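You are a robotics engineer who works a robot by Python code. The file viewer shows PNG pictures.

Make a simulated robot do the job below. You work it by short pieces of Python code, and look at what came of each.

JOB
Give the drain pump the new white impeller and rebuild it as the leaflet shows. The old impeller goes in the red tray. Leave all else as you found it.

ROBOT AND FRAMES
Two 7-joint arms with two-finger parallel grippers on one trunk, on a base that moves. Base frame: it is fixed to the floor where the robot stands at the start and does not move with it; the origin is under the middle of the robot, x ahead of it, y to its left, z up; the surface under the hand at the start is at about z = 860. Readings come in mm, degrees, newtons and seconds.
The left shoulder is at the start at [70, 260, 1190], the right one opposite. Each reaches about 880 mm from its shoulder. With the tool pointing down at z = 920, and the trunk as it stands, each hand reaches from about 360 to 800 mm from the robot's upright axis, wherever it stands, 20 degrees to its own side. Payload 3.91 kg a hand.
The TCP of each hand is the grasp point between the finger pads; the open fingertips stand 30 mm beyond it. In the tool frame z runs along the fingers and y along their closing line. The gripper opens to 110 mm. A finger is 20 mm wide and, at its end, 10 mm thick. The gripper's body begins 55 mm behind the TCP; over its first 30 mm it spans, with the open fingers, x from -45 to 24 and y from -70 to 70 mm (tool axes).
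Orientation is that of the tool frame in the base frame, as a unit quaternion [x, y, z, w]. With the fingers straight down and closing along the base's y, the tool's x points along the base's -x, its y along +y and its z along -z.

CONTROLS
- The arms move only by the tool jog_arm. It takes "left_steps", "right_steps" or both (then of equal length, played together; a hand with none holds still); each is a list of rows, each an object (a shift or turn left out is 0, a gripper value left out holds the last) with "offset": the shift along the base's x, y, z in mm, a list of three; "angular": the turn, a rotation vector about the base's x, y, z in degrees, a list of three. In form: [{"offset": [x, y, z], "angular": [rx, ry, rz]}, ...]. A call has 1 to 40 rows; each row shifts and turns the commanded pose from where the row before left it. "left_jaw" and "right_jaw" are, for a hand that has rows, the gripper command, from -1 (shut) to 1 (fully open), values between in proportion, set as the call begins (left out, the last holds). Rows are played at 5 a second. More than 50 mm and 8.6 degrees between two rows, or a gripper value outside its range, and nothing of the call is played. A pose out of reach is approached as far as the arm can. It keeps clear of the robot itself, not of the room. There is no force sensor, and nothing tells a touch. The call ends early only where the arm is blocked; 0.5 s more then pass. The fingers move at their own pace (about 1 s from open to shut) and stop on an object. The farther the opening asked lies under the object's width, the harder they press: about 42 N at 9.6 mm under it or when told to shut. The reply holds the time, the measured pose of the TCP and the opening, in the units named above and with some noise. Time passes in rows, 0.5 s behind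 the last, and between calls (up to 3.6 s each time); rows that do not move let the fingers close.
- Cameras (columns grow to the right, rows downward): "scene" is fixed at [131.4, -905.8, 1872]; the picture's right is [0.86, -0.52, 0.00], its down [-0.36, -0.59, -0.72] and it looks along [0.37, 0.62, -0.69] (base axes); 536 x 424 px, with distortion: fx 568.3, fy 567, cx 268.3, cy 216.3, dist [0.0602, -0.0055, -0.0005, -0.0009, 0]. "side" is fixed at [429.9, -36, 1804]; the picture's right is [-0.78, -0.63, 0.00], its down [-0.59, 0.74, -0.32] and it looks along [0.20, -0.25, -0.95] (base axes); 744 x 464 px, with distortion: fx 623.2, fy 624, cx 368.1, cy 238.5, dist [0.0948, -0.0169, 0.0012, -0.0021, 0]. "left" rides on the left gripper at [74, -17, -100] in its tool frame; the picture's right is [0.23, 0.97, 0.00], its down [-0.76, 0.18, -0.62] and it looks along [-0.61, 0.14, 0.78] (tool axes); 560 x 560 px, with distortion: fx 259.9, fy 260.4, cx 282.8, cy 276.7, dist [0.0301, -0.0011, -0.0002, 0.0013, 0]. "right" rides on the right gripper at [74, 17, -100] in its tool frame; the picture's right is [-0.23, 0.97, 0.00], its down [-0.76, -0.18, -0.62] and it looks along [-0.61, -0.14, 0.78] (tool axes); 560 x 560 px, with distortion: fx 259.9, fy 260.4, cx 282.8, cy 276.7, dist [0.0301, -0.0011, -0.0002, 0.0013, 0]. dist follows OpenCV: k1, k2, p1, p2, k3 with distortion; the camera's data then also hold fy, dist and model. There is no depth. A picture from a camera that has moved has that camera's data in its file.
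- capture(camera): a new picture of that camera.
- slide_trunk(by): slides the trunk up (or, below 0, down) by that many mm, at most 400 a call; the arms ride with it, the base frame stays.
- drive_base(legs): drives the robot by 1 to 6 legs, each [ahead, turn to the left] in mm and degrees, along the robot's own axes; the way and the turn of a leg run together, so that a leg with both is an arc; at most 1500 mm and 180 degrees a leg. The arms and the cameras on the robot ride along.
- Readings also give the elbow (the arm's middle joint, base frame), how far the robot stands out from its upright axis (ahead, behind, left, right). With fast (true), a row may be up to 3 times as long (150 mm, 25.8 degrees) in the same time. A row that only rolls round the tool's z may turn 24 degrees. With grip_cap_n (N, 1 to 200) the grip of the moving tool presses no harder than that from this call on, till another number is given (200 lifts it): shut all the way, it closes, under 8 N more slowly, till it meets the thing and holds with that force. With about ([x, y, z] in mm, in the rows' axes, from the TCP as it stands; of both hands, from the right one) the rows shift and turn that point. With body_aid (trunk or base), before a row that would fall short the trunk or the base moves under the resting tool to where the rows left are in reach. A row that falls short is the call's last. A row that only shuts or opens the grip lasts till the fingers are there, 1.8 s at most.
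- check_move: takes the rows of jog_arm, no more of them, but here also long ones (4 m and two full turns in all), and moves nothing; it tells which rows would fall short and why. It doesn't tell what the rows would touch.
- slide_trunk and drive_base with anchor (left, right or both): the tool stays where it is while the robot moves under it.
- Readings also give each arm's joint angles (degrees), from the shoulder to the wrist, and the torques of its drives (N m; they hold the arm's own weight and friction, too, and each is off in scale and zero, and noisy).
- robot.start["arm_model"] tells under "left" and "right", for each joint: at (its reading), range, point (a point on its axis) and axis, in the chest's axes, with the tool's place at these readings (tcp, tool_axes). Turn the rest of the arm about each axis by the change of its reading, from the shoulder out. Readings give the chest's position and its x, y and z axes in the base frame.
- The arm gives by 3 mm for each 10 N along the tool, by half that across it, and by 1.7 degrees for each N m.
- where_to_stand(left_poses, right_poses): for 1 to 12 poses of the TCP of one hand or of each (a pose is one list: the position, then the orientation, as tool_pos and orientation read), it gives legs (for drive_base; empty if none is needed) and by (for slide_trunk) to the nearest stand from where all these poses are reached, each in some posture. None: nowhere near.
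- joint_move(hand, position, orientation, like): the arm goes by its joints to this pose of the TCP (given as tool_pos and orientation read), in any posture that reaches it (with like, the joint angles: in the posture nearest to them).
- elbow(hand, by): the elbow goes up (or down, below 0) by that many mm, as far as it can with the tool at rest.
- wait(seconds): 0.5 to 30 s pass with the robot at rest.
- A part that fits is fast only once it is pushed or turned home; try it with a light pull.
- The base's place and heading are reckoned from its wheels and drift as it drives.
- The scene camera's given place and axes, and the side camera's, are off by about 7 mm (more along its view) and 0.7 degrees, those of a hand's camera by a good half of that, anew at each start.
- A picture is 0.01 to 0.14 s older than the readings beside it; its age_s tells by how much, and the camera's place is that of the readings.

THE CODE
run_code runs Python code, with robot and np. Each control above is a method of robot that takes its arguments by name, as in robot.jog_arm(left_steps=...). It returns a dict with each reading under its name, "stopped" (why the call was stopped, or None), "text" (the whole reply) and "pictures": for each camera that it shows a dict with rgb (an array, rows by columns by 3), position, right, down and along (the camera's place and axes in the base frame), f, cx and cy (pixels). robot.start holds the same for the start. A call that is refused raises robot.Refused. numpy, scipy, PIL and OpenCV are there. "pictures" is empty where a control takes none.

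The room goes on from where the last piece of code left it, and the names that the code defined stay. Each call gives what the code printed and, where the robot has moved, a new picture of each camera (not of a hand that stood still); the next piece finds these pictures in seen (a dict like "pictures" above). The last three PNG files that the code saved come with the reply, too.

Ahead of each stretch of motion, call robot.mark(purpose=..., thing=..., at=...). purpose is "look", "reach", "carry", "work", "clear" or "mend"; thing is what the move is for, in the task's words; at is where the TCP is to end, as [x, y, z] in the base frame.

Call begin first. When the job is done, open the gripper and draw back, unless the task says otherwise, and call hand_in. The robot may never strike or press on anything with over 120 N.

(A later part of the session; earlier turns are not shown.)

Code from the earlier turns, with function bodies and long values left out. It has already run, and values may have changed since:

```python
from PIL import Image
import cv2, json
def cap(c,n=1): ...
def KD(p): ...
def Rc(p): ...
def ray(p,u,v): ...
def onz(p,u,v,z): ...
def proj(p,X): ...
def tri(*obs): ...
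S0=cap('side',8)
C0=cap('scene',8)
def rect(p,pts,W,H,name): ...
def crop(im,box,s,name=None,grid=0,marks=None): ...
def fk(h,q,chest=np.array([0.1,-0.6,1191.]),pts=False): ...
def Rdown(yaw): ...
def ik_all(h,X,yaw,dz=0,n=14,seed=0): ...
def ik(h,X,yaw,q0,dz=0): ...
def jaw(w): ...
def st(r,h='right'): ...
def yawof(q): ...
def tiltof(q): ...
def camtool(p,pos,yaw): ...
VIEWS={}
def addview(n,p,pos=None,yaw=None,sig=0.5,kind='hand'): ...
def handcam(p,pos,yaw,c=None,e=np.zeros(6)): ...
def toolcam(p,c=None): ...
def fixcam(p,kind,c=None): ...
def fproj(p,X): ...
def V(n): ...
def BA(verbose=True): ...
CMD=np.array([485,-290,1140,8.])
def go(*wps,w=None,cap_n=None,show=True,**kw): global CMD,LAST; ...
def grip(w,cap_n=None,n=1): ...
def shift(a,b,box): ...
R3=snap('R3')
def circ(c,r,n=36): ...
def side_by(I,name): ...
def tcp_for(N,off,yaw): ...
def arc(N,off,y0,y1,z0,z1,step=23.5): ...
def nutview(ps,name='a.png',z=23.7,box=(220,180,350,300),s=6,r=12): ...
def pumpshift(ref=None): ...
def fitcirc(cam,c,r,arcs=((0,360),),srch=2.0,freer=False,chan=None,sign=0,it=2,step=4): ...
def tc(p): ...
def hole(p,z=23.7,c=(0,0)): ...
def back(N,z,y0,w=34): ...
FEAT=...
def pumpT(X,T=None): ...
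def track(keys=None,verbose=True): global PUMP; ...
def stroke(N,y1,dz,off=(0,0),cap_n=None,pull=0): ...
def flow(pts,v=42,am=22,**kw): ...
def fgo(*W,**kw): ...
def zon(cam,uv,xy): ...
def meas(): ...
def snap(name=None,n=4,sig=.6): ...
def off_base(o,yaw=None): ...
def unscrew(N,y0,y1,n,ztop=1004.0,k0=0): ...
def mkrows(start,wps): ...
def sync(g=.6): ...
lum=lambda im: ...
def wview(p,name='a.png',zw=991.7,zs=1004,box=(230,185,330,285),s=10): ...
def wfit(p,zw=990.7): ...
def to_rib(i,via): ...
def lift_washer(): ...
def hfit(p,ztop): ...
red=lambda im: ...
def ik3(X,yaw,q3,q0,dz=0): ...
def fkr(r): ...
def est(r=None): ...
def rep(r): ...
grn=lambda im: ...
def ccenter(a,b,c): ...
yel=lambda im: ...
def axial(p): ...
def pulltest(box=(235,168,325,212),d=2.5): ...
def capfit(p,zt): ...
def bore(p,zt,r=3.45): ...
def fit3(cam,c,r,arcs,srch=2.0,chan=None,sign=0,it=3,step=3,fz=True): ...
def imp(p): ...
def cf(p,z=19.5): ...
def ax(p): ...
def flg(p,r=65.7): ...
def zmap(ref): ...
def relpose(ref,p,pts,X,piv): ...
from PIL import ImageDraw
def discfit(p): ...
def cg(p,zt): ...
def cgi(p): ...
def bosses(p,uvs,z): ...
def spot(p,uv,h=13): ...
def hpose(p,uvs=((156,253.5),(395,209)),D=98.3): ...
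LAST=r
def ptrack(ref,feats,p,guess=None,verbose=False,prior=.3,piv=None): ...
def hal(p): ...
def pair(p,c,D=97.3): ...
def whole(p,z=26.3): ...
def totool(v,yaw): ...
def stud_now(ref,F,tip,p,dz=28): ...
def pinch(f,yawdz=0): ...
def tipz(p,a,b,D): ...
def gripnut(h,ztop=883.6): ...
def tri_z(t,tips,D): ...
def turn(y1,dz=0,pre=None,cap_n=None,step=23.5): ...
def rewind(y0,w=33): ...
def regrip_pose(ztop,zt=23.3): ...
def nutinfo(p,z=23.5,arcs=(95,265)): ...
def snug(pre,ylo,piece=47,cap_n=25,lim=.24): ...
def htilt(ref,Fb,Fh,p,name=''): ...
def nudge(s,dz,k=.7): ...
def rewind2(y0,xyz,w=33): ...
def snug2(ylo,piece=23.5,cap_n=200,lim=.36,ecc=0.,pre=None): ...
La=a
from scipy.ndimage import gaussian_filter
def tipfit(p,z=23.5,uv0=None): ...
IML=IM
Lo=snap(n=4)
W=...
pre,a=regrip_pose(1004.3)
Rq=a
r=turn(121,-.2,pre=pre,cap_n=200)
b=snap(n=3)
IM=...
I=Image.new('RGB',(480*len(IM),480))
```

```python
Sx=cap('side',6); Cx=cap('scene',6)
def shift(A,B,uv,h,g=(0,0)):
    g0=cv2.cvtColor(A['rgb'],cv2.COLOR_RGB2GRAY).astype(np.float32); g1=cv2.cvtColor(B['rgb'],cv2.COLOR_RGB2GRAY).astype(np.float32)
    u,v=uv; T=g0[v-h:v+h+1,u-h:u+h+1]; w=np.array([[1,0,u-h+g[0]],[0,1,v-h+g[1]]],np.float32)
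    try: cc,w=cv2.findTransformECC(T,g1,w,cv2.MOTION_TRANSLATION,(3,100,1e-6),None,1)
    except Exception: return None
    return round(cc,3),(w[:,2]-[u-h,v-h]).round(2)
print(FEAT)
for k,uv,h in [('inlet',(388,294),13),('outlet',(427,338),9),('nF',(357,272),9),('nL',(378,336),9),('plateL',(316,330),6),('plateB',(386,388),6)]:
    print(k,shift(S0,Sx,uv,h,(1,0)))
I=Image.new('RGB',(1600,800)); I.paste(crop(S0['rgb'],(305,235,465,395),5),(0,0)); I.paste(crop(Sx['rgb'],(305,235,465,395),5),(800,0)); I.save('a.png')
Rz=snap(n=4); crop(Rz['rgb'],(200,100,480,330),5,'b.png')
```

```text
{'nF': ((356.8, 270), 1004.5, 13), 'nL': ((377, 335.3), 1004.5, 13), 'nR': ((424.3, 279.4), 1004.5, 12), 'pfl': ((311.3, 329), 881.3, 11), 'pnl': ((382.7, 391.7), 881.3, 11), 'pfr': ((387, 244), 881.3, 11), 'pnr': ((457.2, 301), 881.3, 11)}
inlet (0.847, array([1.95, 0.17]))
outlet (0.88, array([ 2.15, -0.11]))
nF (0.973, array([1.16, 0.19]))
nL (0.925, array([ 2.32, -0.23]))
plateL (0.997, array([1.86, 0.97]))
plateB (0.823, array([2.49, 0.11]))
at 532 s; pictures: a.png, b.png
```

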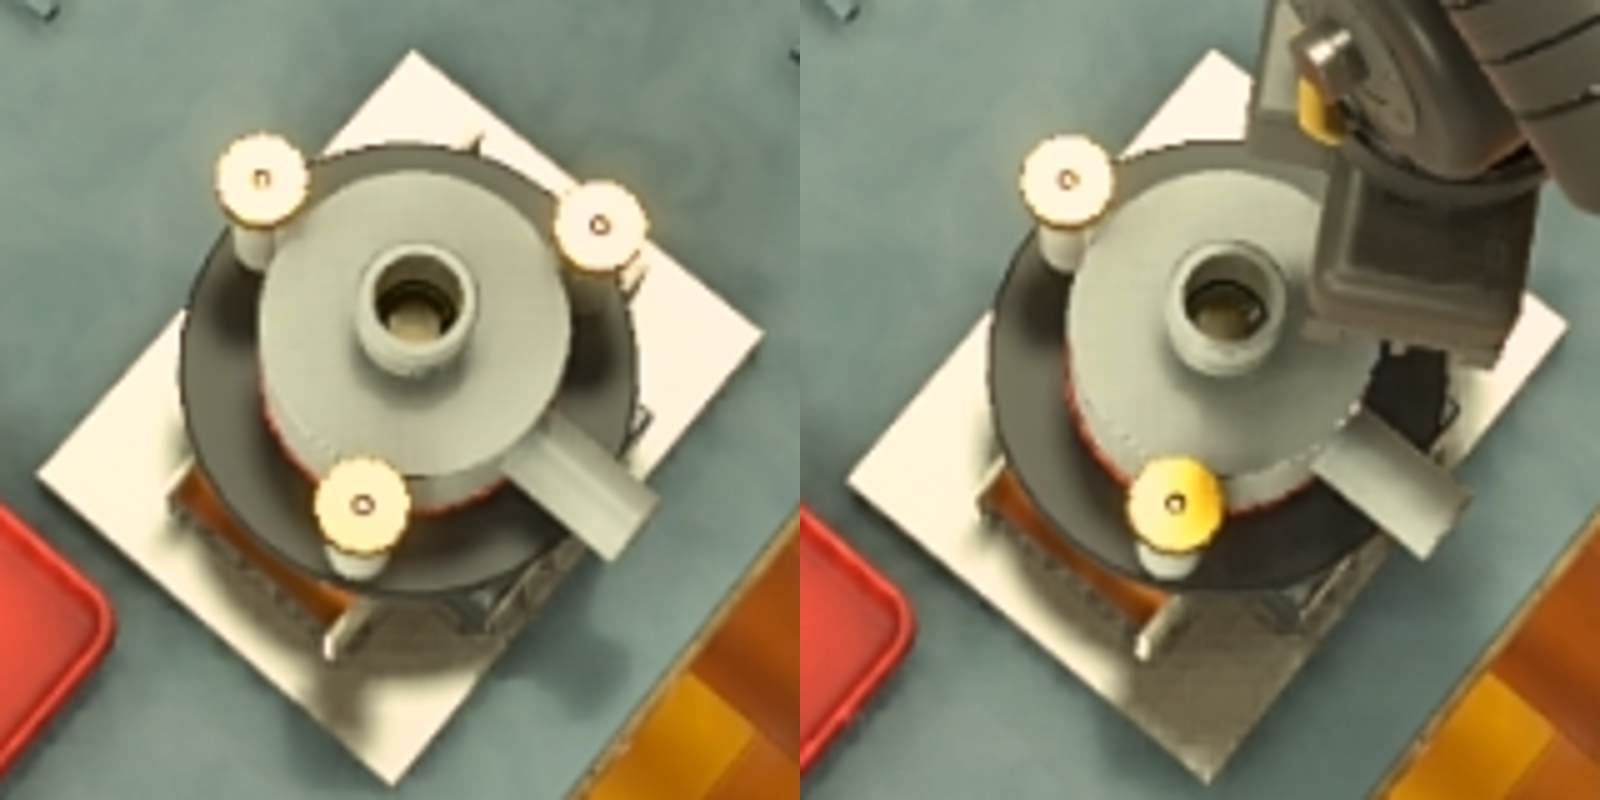

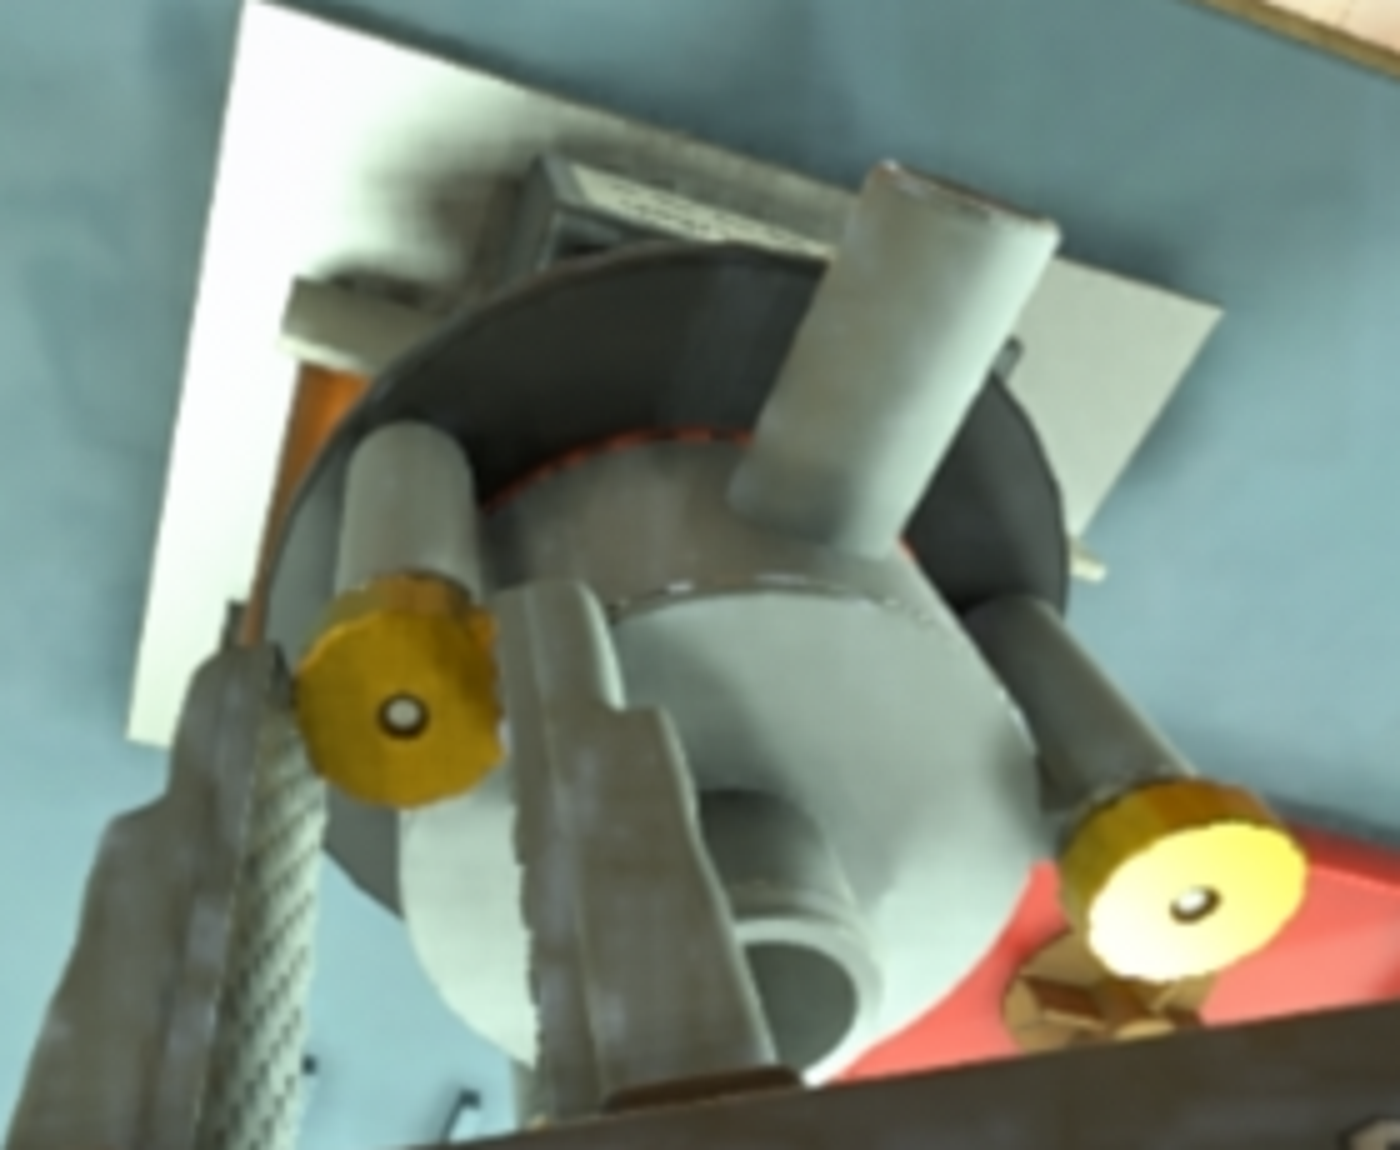

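```python
def view_nuts(p,name,pos,yaw,N):
    out=[];A=[]
    q=p if 'tcp' in p else handcam(p,np.array(pos),yaw)
    for k,xy in N.items():
        u=fproj(q,[*xy,1004.2])[0]
        if not(14<u[0]<546 and 14<u[1]<335): continue
        im=p['rgb'].astype(float); x,y=int(round(u[0])),int(round(u[1])); r=7
        B=(im[...,0]-im[...,2])/(im.sum(2)/3+15); Bs=gaussian_filter(B,2)[y-r:y+r+1,x-r:x+r+1]
        if np.median(Bs)<.6: continue
        j,i=np.unravel_index(Bs.argmin(),Bs.shape); uv=(x-r+i,y-r+j)
        try: t=tipfit(p,pos[2]-1004.2,uv)
        except Exception as e: continue
        print(name,k,uv,t); a=crop(p['rgb'],(uv[0]-12,uv[1]-12,uv[0]+12,uv[1]+12),8); ImageDraw.Draw(a).text((3,3),f'{name} {k} {t[0]}',fill=(255,0,255)); A.append(a)
    return A
NOW={'R':(501.5,-256.8),'L':(502.8,-158.9),'F':(579,-208.8)}; OLD={'R':(500,-255.5),'L':(503,-159.5),'F':(579,-209.7)}
A=[]
for n in ('R2','R3','R4'):
    v=VIEWS[n]; A+=view_nuts(v['p'],'old'+n,v['pos'],v['yaw'],OLD)
for n,p in [('La',La),('L116',IML[1]),('L69',IML[2]),('Lo',Lo),('Rq',Rq),('R121',IM[0]),('R74',IM[1]),('Rz',Rz)]:
    A+=view_nuts(p,n,p['tcp'],p['yaw'],NOW)
I=Image.new('RGB',(192*9,192*((len(A)+8)//9))); [I.paste(a,(192*(i%9),192*(i//9))) for i,a in enumerate(A)]; I.save('a.png')
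```

```text
oldR2 R (np.int64(284), np.int64(225)) (np.float64(1.04), array([ 2.83,  0.07, -0.78,  1.68,  0.78]), np.float64(4.7))
oldR2 L (np.int64(454), np.int64(199)) (np.float64(0.07), array([ 2.25, -0.06, -0.05,  2.17,  1.08]), np.float64(7.5))
oldR3 R (np.int64(278), np.int64(245)) (np.float64(0.83), array([ 2.73,  0.15, -0.78,  1.59,  0.74]), np.float64(2.8))
oldR4 R (np.int64(282), np.int64(246)) (np.float64(1.02), array([ 2.8 , -0.07, -0.97,  1.65,  0.73]), np.float64(3.3))
La L (np.int64(282), np.int64(242)) (np.float64(1.17), array([ 2.74, -0.27, -1.11,  1.6 ,  0.62]), np.float64(6.3))
La F (np.int64(410), np.int64(313)) (np.float64(223.06), array([  35.12,   44.39, -336.33,  293.33,    0.94]), np.float64(2.7))
L116 L (np.int64(281), np.int64(243)) (np.float64(1.02), array([ 2.74, -0.08, -0.97,  1.73,  0.78]), np.float64(3.9))
L116 F (np.int64(117), np.int64(89)) (np.float64(0.29), array([2.15, 0.42, 0.28, 1.58, 0.64]), np.float64(5.3))
L69 L (np.int64(281), np.int64(243)) (np.float64(0.9), array([ 2.74, -0.04, -0.86,  1.66,  0.68]), np.float64(4.1))
L69 F (np.int64(112), np.int64(241)) (np.float64(0.07), array([ 2.21,  0.06, -0.07,  2.15,  1.2 ]), np.float64(4.8))
Lo R (np.int64(88), np.int64(214)) (np.float64(1.05), array([ 2.76,  1.26, -0.89,  1.61,  0.74]), np.float64(5.4))
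Lo L (np.int64(281), np.int64(243)) (np.float64(0.81), array([ 2.81, -0.03, -0.78,  1.63,  0.67]), np.float64(2.6))
Rq R (np.int64(279), np.int64(244)) (np.float64(1.15), array([ 2.78,  0.13, -1.1 ,  1.55,  0.92]), np.float64(1.9))
Rq L (np.int64(75), np.int64(170)) (np.float64(1.02), array([ 2.8 ,  1.38, -0.79,  1.67,  0.81]), np.float64(4.1))
R121 R (np.int64(280), np.int64(242)) (np.float64(1.0), array([ 2.76,  0.02, -0.95,  1.75,  0.78]), np.float64(3.7))
R74 R (np.int64(280), np.int64(242)) (np.float64(0.79), array([ 2.76,  0.06, -0.75,  1.72,  0.69]), np.float64(3.6))
Rz R (np.int64(280), np.int64(242)) (np.float64(0.81), array([ 2.8 ,  0.02, -0.77,  1.68,  0.67]), np.float64(3.4))
at 532 s; pictures: a.png
```

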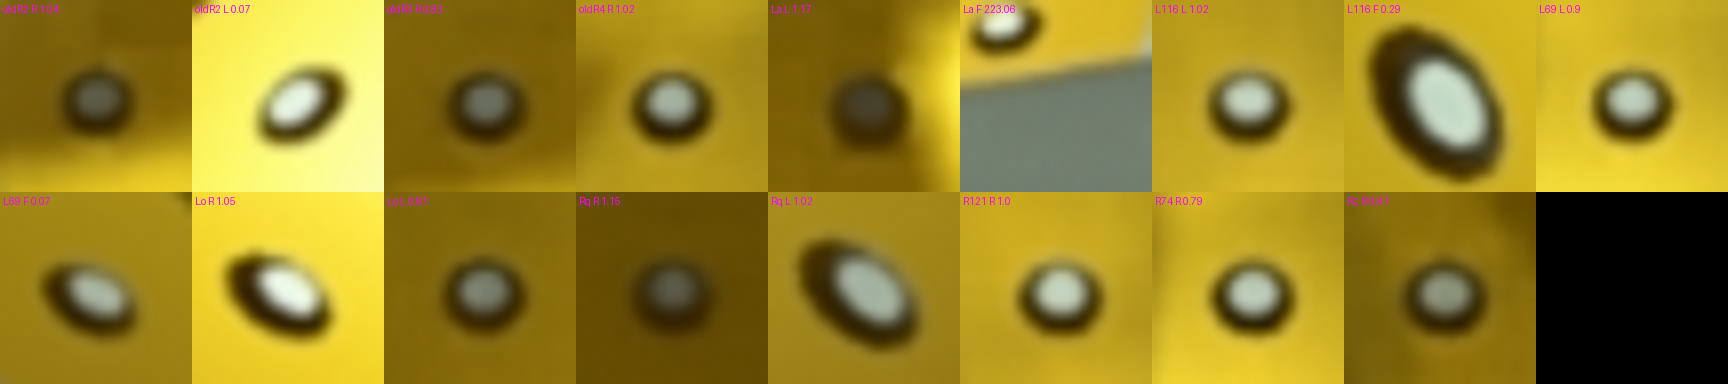

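```python
IMR=IM
IM=snug2(2,piece=25,lim=.42); print(tipfit(IM[-1]))
robot.mark(purpose='clear',thing='first thumb nut',at=[502,-256,1054])
grip(36,cap_n=200)
Ro=snap(n=4); print(tipfit(Ro))
robot.mark(purpose='reach',thing='third thumb nut',at=[579,-208.5,1027])
W=flow([(502.2,-255.5,1042,22),(503,-255,1056,48),(541,-232,1060,85),(578.6,-208.3,1056,120),(579.4,-207.7,1042,148),(579.4,-207.7,1025.5,170)])
print(np.round(W,1)[:,:4])
fgo(*W)
pre,a=regrip_pose(1004.1); print('tip',tipfit(a),pre); Fq=a; track()
I=Image.new('RGB',(960,480)); [I.paste(crop(p['rgb'],(250,205,310,265),8),(480*i,0)) for i,p in enumerate((Ro,a))]; I.save('a.png')
```

```text
t 533.1 cmd [ 502.17 -255.42 1025.3     2.  ] err [ 0.13 -2.78  0.8 ] fk [-1.  -1.2  2.2] dyaw 0.86 tilt [-0.23 -0.01] open 22.3 q7 160.5 tq [17.99 -0.61  7.08 -4.47 -0.35 -0.33  0.35] ch [-0.4, -1.4, 1189.0]
pump [-1.52 -1.74  0.82] ['nF', 'nL', 'pfl', 'pfr', 'pnr'] res 0.19
   nut [ 0.97  0.13 23.5 ] tip [-0.06 -0.81] knurl 0.26 -78
(np.float64(0.78), array([ 2.84, -0.09, -0.74,  1.55,  0.67]), np.float64(3.1))
t 534.6 cmd [ 502.17 -255.42 1025.3     2.  ] err [-2.17 -0.48  3.1 ] fk [-2.  -1.   2.2] dyaw 0.18 tilt [ 0.23 -0.22] open 36.0 q7 161.6 tq [16.37 -1.65  6.66 -2.47  0.04 -0.09  0.04] ch [-0.7, -1.2, 1189.0]
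(np.float64(1.24), array([ 2.78,  0.07, -1.17,  1.44,  0.87]), np.float64(3.9))
[[ 502.2 -255.5 1034.8   12.5]
 [ 502.4 -255.4 1049.6   33.5]
 [ 505.4 -253.6 1057.2   54.5]
 [ 529.4 -239.1 1059.7   75.5]
 [ 555.8 -222.7 1059.5   96.5]
 [ 578.1 -208.6 1056.5  117.5]
 [ 579.3 -207.8 1047.8  138.5]
 [ 579.4 -207.7 1034.1  159.5]
 [ 579.4 -207.7 1025.5  170. ]]
t 536.8 cmd [ 579.37 -207.72 1025.5   170.  ] err [-1.77 -0.68  3.9 ] fk [-2.7 -1.5  5.1] dyaw 0.24 tilt [0.01 0.11] open 36.0 q7 -11.9 tq [18.66  0.15  5.35 -3.6   0.09 -0.21  0.03] ch [-0.8, -0.9, 1189.5]
  nut at [ 1.83  0.49 25.89] (2.28, 0.12, 90) tcp [ 577.1 -208.8 1030. ]
Traceback (most recent call last):
  File "code227", line 10, in <module>
    pre,a=regrip_pose(1004.1); print('tip',tipfit(a),pre); Fq=a; track()
          ~~~~~~~~~~~^^^^^^^^
  File "code180", line 7, in regrip_pose
    assert h[2]<.25 and np.linalg.norm(e)<3.5 and 2.3<h[1]<3.2
           ^^^^^^^^^^^^^^^^^^^^^^^^^^^^^^^^^^^^^^^^^^^^^^^^^^^
AssertionError
at 537 s; pictures: scene, right, side
```

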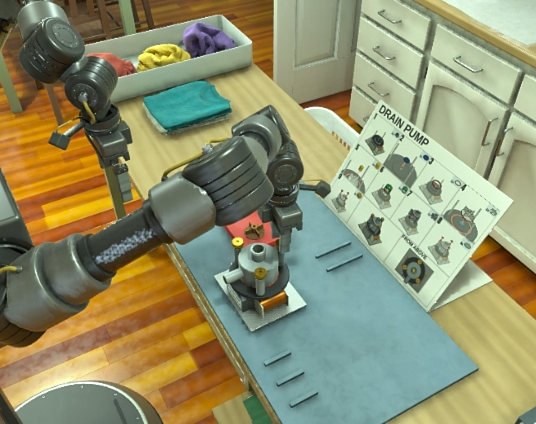

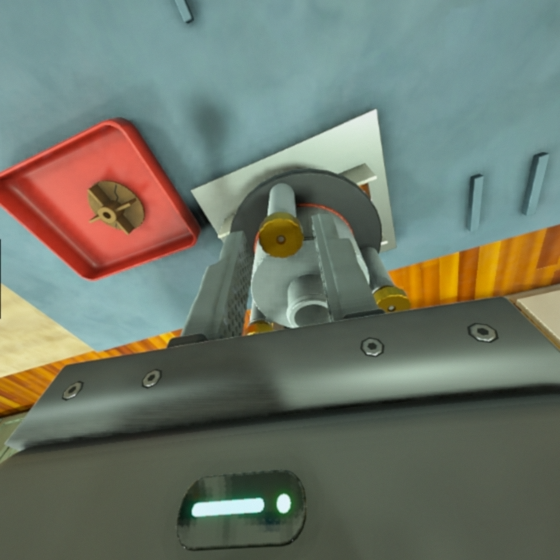

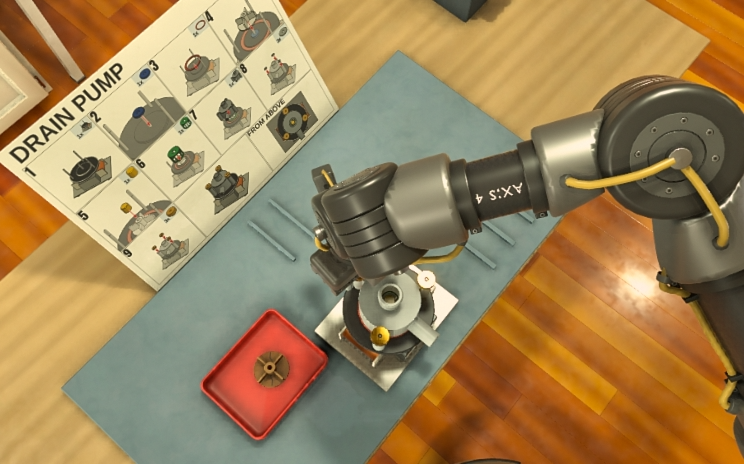

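```python
Fq=snap(n=4); z=Fq['tcp'][2]-1004.1; print(Fq['tcp'],hole(Fq,z),hole(Fq,z,(1.8,.5)),tipfit(Fq,z,(280.5,239.5)))
L_=[R3,IM[-1],Ro,Fq]
I=Image.new('RGB',(480*4,960)); 
for i,p in enumerate(L_):
    I.paste(crop(p['rgb'],(250,205,310,265),8),(480*i,0)); I.paste(crop(p['rgb'],(268,230,292,254),20),(480*i,480))
I.save('a.png')
```

```text
[ 577.13 -208.76 1029.99] (array([ 1.86,  0.5 , 25.89]), 2.27, 0.12, 90) (array([ 2.34,  0.65, 25.89]), 1.99, 0.05, 90) (np.float64(0.79), array([ 2.79,  0.19, -0.72,  1.69,  0.77]), np.float64(2.6))
at 537 s; pictures: a.png
```

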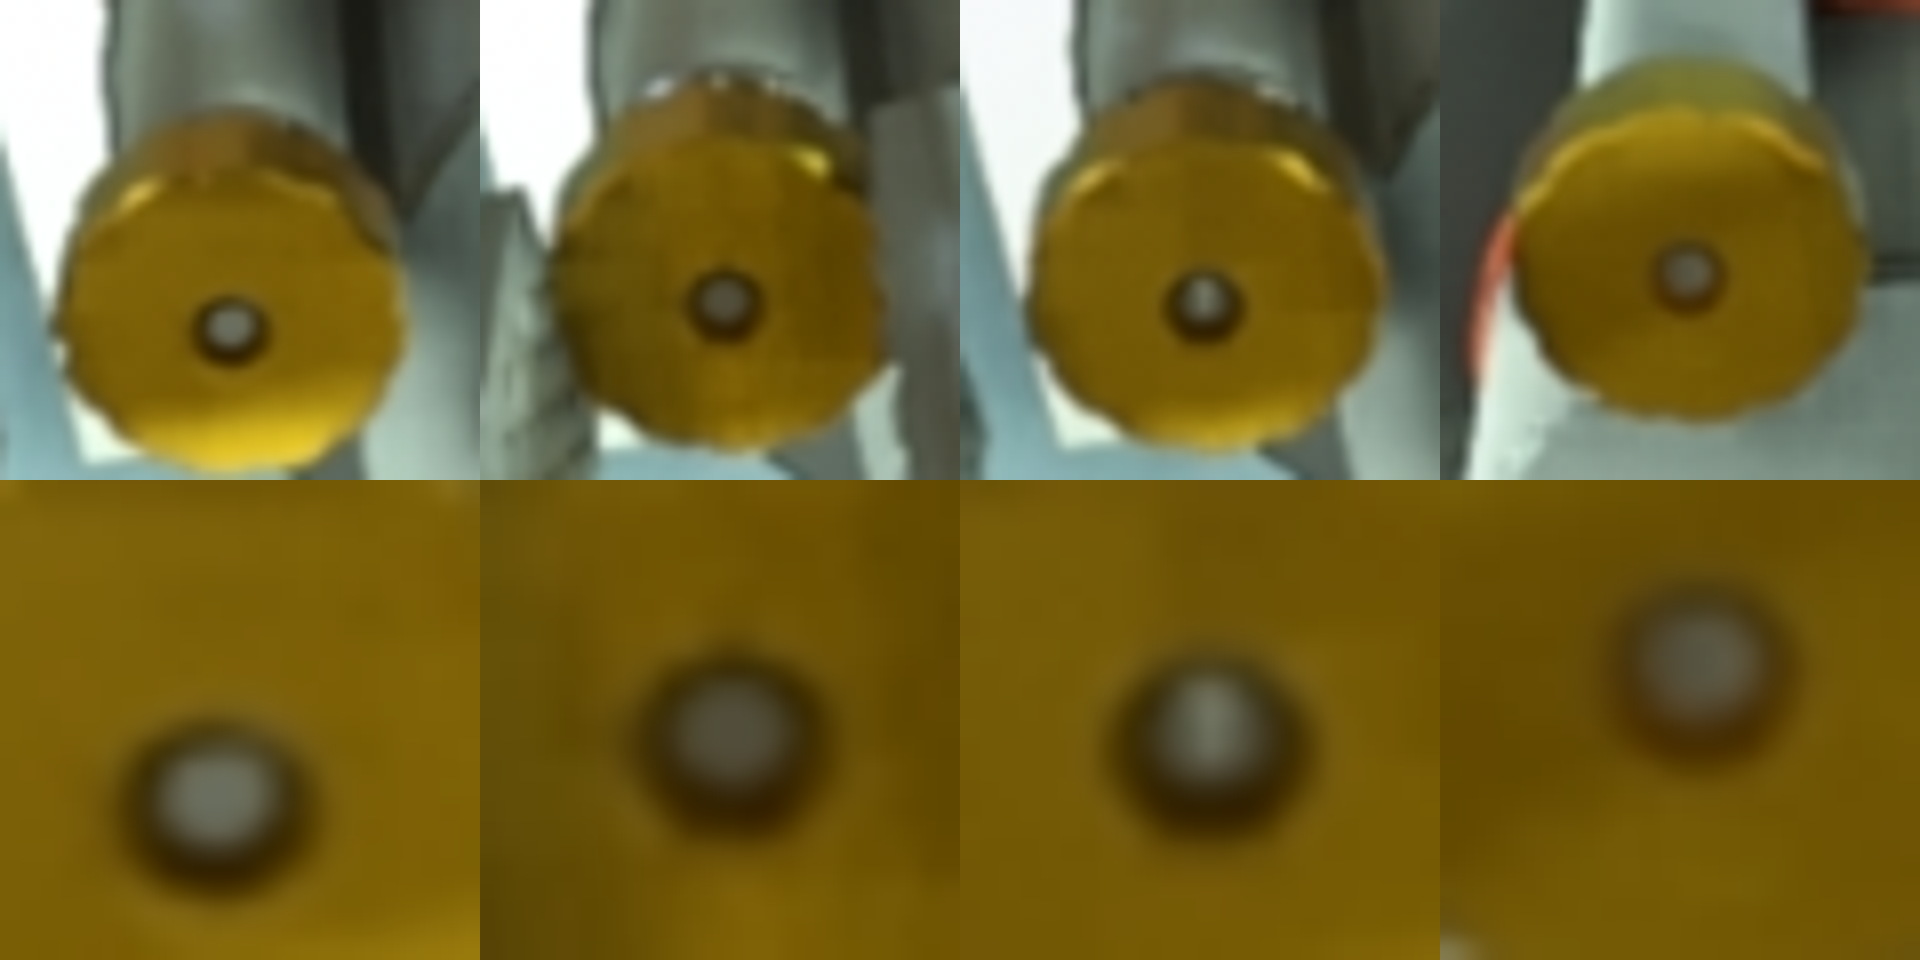

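```python
robot.mark(purpose='work',thing='third thumb nut',at=[578.8,-208.5,1027.5])
d=off_base((1.4,.3))*.7; pre=(CMD[0]+d[0],CMD[1]+d[1],CMD[2]-1.6)
IM=snug2(76,piece=47,lim=.31,pre=pre)
print([tipfit(p) for p in IM])
I=Image.new('RGB',(480*len(IM),480)); [I.paste(crop(p['rgb'],(250,205,310,265),8),(480*i,0)) for i,p in enumerate(IM)]; I.save('a.png')
```

```text
t 538.5 cmd [ 580.27 -208.12 1023.9   123.  ] err [-3.17  0.02  4.2 ] fk [-2.4  0.4  4.8] dyaw 0.95 tilt [ 0.26 -0.01] open 22.1 q7 31.3 tq [17.08 -0.34  5.54 -3.52 -0.11 -0.06  0.31] ch [-0.5, 0.3, 1189.2]
pump [-1.54 -1.72  0.87] ['nR', 'pnl', 'pnr'] res 0.11
   nut [ 1.75  0.38 23.5 ] tip [-0.07 -0.79] knurl 0.25 -125
t 539.8 cmd [ 580.27 -208.12 1023.9    76.  ] err [-2.77 -0.28  3.7 ] fk [-1.7  0.1  4.5] dyaw 0.60 tilt [-0.09 -0.07] open 23.6 q7 78.5 tq [17.37 -0.6   4.71 -3.77 -0.11  0.    0.19] ch [-0.5, 0.4, 1188.8]
pump [-1.57 -1.82  0.83] ['pnl', 'pnr'] res 0.01
   nut [ 1.08  0.29 23.5 ] tip [ 0.07 -0.76] knurl 0.19 -174
[(np.float64(0.86), array([ 2.74, -0.08, -0.82,  1.7 ,  0.72]), np.float64(2.9)), (np.float64(0.78), array([ 2.75,  0.  , -0.74,  1.7 ,  0.68]), np.float64(4.1))]
at 540 s; pictures: scene, right, side, a.png
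```

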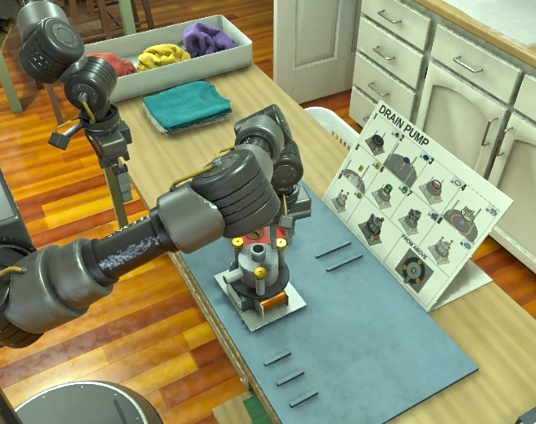

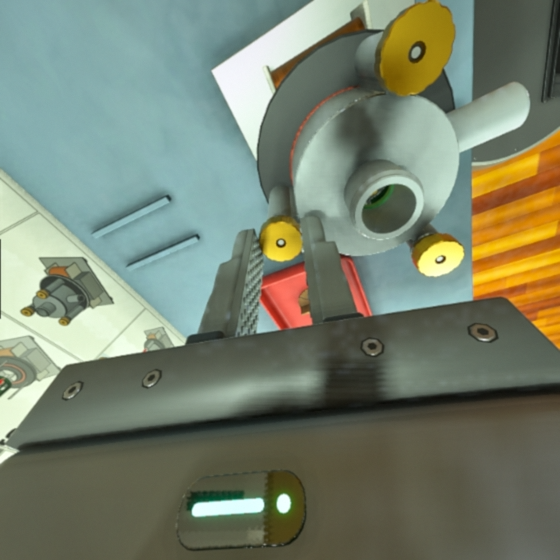

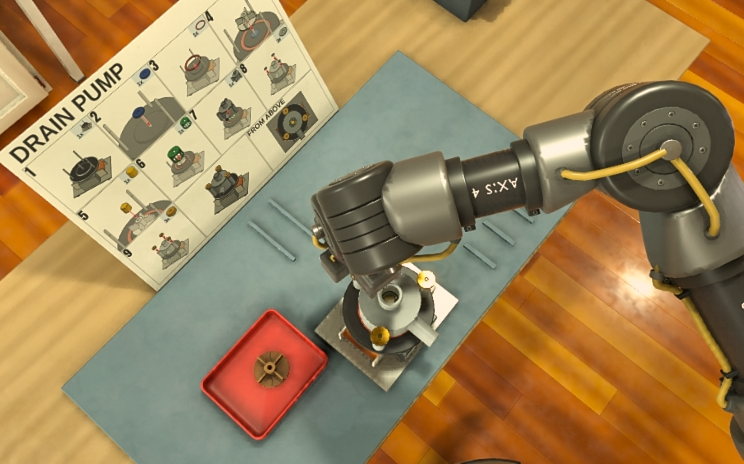

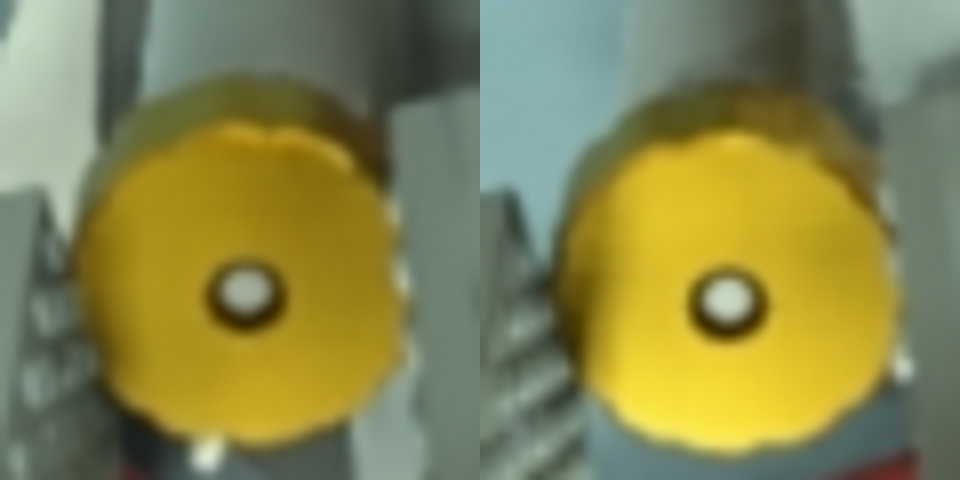

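```python
robot.mark(purpose='clear',thing='third thumb nut',at=[579,-208,1054])
grip(36,cap_n=200)
robot.mark(purpose='reach',thing='second thumb nut',at=[502.5,-158.5,1027])
W=flow([(580,-208,1044,82),(579,-207.3,1057,92),(542,-181,1061,110),(504.5,-158.5,1057,126),(503.7,-157.8,1043,136),(503.7,-157.8,1025.0,140)],v=24,am=8.3)
print(np.round(W,1)[:,:4])
fgo(*W)
Lq=snap(n=4); z=Lq['tcp'][2]-1004.1; h=hole(Lq,z); print(h,Lq['tcp'],tipfit(Lq,z))
crop(Lq['rgb'],(240,195,320,275),8,'a.png',marks=fproj(tc(Lq),h[0]))
```

```text
t 540.6 cmd [ 580.27 -208.12 1023.9    76.  ] err [-0.67 -0.18  2.4 ] fk [-1.8 -0.1  3.2] dyaw 0.03 tilt [-0.02 -0.16] open 35.8 q7 79.2 tq [18.86  0.05  5.26 -2.82 -0.13 -0.08  0.02] ch [-0.1, 0.2, 1188.9]
[[ 580.2 -208.1 1035.1   78.8]
 [ 579.7 -207.8 1051.6   86.4]
 [ 577.7 -206.4 1057.8   94.2]
 [ 563.  -195.6 1060.1  101.8]
 [ 544.6 -182.7 1061.   108.9]
 [ 525.8 -171.1 1060.4  115.8]
 [ 507.5 -160.3 1058.3  122.9]
 [ 504.  -158.  1052.8  130.6]
 [ 503.7 -157.8 1036.2  138. ]
 [ 503.7 -157.8 1025.   140. ]]
t 543.0 cmd [ 503.67 -157.82 1025.    140.  ] err [-2.67 -0.18  3.3 ] fk [-2.1 -0.2  3. ] dyaw 0.01 tilt [ 0. -0.] open 35.8 q7 36.2 tq [16.78 -0.26  5.63 -3.23  0.04 -0.07  0.05] ch [-0.1, 0.3, 1189.7]
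(array([ 1.85, -0.67, 23.99]), 2.54, 0.05, 90) [ 501.52 -157.71 1028.09] (np.float64(0.89), array([ 2.75,  0.06, -0.83,  1.73,  0.82]), np.float64(2.8))
at 543 s; pictures: scene, right, side, a.png
```

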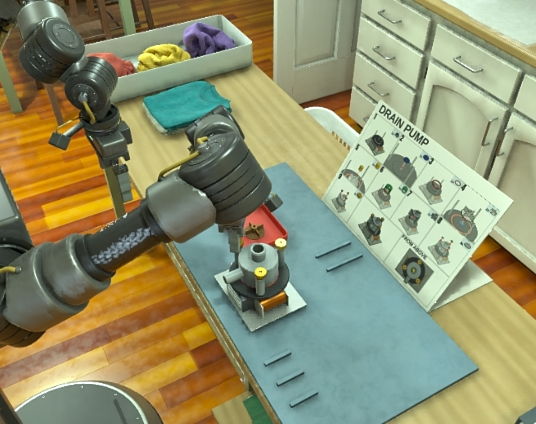

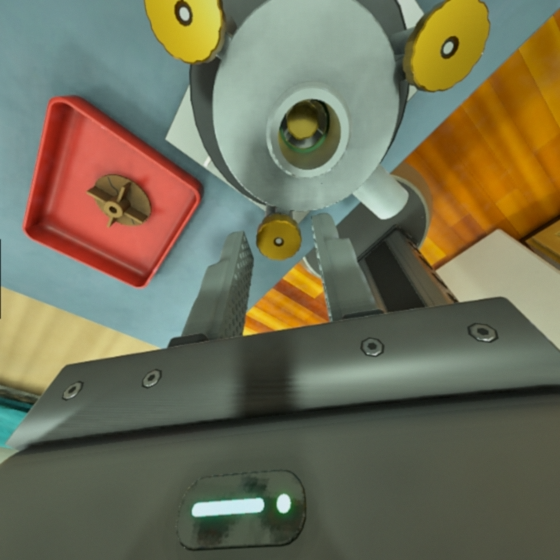

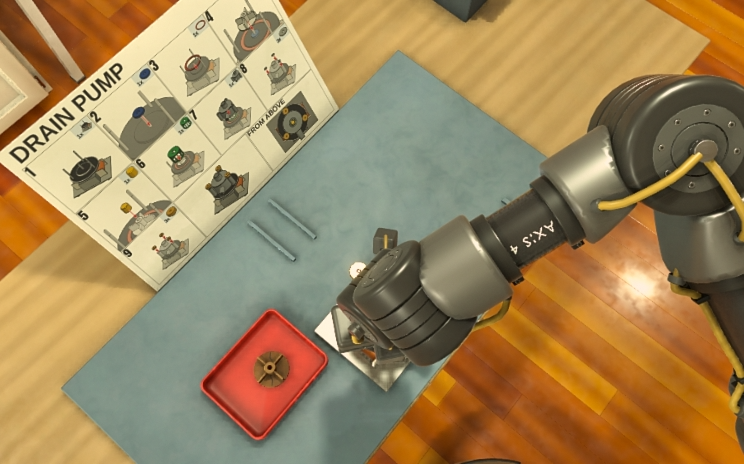

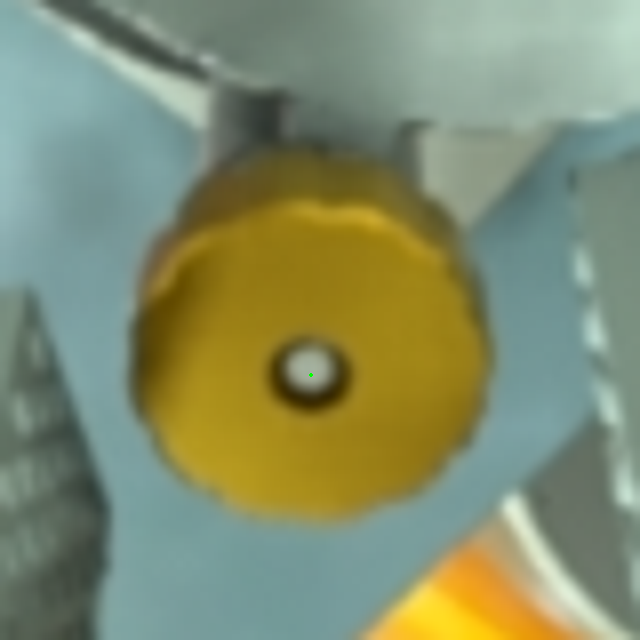

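```python
robot.mark(purpose='work',thing='second thumb nut',at=[502.5,-158.5,1027])
d=off_base(h[0][:2]-[.1,.2])*.7; pre=(CMD[0]+d[0],CMD[1]+d[1],CMD[2]-.4)
IM=snug2(93,piece=47,lim=.30,pre=pre)
if abs(LAST['right_joint torques'][6])<.30 and LAST['right_opening']<23: IM+=snug2(46,piece=47,lim=.30)
print([tipfit(p) for p in IM])
I=Image.new('RGB',(480*len(IM),480)); [I.paste(crop(p['rgb'],(250,205,310,265),8),(480*i,0)) for i,p in enumerate(IM)]; I.save('a.png')
```

```text
t 544.6 cmd [ 504.97 -158.12 1024.6    93.  ] err [-2.47  0.42  2.7 ] fk [-2.6  0.5  2.9] dyaw 1.05 tilt [ 0. -0.] open 23.2 q7 81.2 tq [16.41  0.91  6.01 -3.21 -0.31 -0.09  0.39] ch [-0.1, 0.3, 1189.6]
pump not tracked ['pfl']
   nut [ 0.72  0.18 23.5 ] tip [-0.01 -0.64] knurl 0.06 5
[(np.float64(0.95), array([ 2.78, -0.03, -0.9 ,  1.74,  0.75]), np.float64(4.1))]
at 545 s; pictures: scene, right, side, a.png
```

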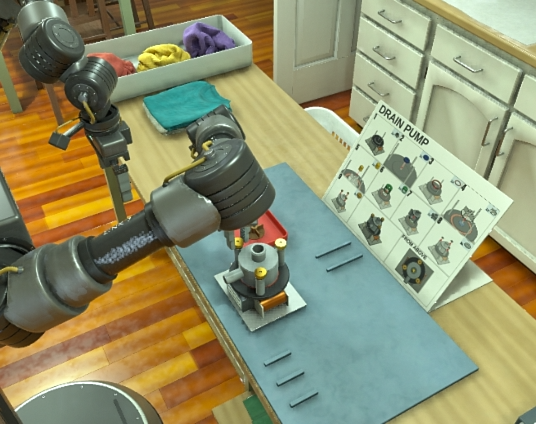

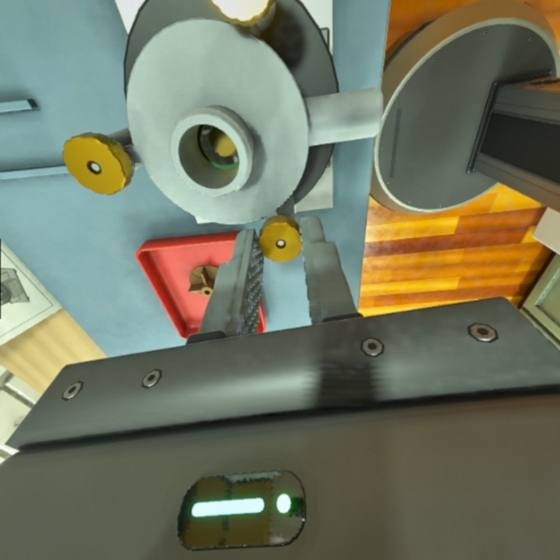

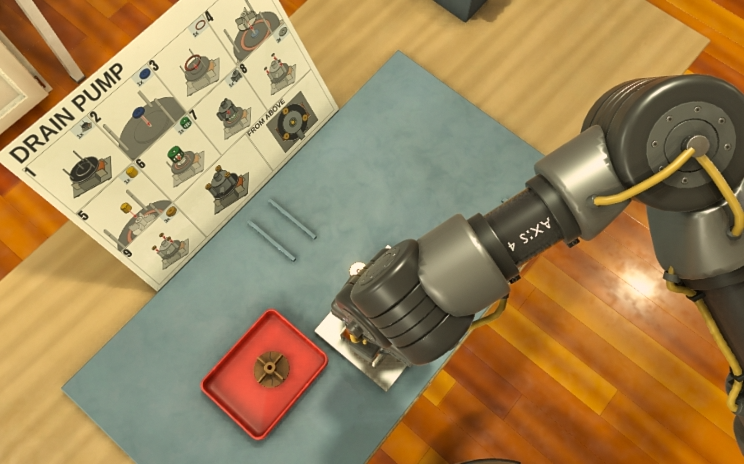

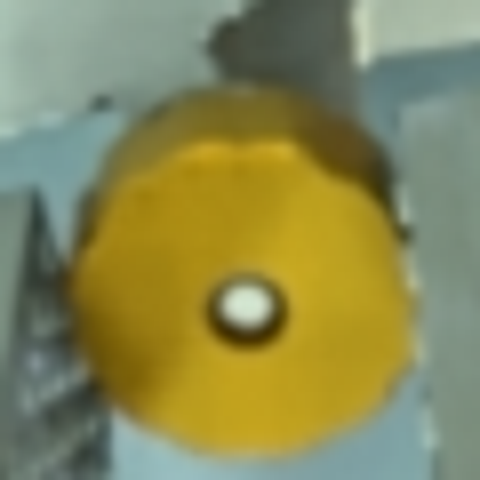

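```python
print(VIEWS['R0']['pos'],VIEWS['R0']['yaw'])
robot.mark(purpose='clear',thing='drain pump',at=[420,-430,1130])
grip(40,cap_n=200)
W=flow([(504,-158.2,1050,93),(498,-175,1085,93),(455,-300,1122,93),(420,-430,1130,93)],v=42,am=8.3)
go(*W[:2]); go(*W[2:],w=110)
Sx=cap('side',6); Cx=cap('scene',6); track()
for k,uv,h in [('inlet',(388,294),13),('outlet',(427,338),9),('nF',(357,272),9),('nL',(378,336),9),('nR',(424,280),9),('tray',(265,372),55),('leaflet',(170,130),60)]:
    print(k,shift(S0,Sx,uv,h,(1,0)))
I=Image.new('RGB',(1600,800)); I.paste(crop(S0['rgb'],(305,235,465,395),5),(0,0)); I.paste(crop(Sx['rgb'],(305,235,465,395),5),(800,0)); I.save('a.png')
I=Image.new('RGB',(1488,928)); I.paste(Image.fromarray(S0['rgb']),(0,0)); I.paste(Image.fromarray(Sx['rgb']),(744,0)); I.paste(Image.fromarray(C0['rgb']),(0,464)); I.paste(Image.fromarray(Cx['rgb']),(744,464)); I.save('b.png')
I=Image.new('RGB',(1600,800)); I.paste(crop(C0['rgb'],(210,225,310,325),8),(0,0)); I.paste(crop(Cx['rgb'],(210,225,310,325),8),(800,0)); I.save('c.png')
```

```text
[ 431.6 -446.6 1080.2] 0
t 545.2 cmd [ 504.97 -158.12 1024.6    93.  ] err [-2.27  0.22  2.4 ] fk [-2.1 -0.1  2.4] dyaw 0.08 tilt [-0.    0.16] open 40.4 q7 82.1 tq [16.61  0.75  6.33 -3.5  -0.13 -0.03  0.13] ch [-0.1, 0.2, 1189.7]
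t 546.1 cmd [ 499.97 -169.12 1078.4    93.  ] err [-1.57  0.52  3.5 ] fk [-1.4  0.5  3.3] dyaw -0.08 tilt [0.24 0.09] open 40.4 q7 79.7 tq [16.46 -0.91  5.42 -3.08 -0.12  0.05  0.  ] ch [-0.6, 0.0, 1189.6]
t 548.3 cmd [ 419.97 -430.02 1130.     93.  ] err [-1.77  0.12  2.5 ] fk [-3.  -0.4  2.5] dyaw 0.16 tilt [ 0. -0.] open 109.9 q7 46.1 tq [ 9.93 -9.85  5.99 -3.37 -0.15 -0.18  0.1 ] ch [-0.8, -0.6, 1189.2]
pump [-1.58 -1.77  0.85] ['nF', 'nL', 'nR', 'pfl', 'pnl', 'pfr', 'pnr'] res 0.17
inlet (0.991, array([ 2.  , -0.07]))
outlet (0.984, array([ 2.03, -0.5 ]))
nF (0.959, array([1.35, 0.22]))
nL (0.975, array([ 2.52, -0.17]))
nR (0.954, array([ 1.44, -0.84]))
tray (0.806, array([0.36, 0.21]))
leaflet (1.0, array([0.01, 0.  ]))
at 548 s; pictures: scene, right, side, a.png, b.png, c.png
```

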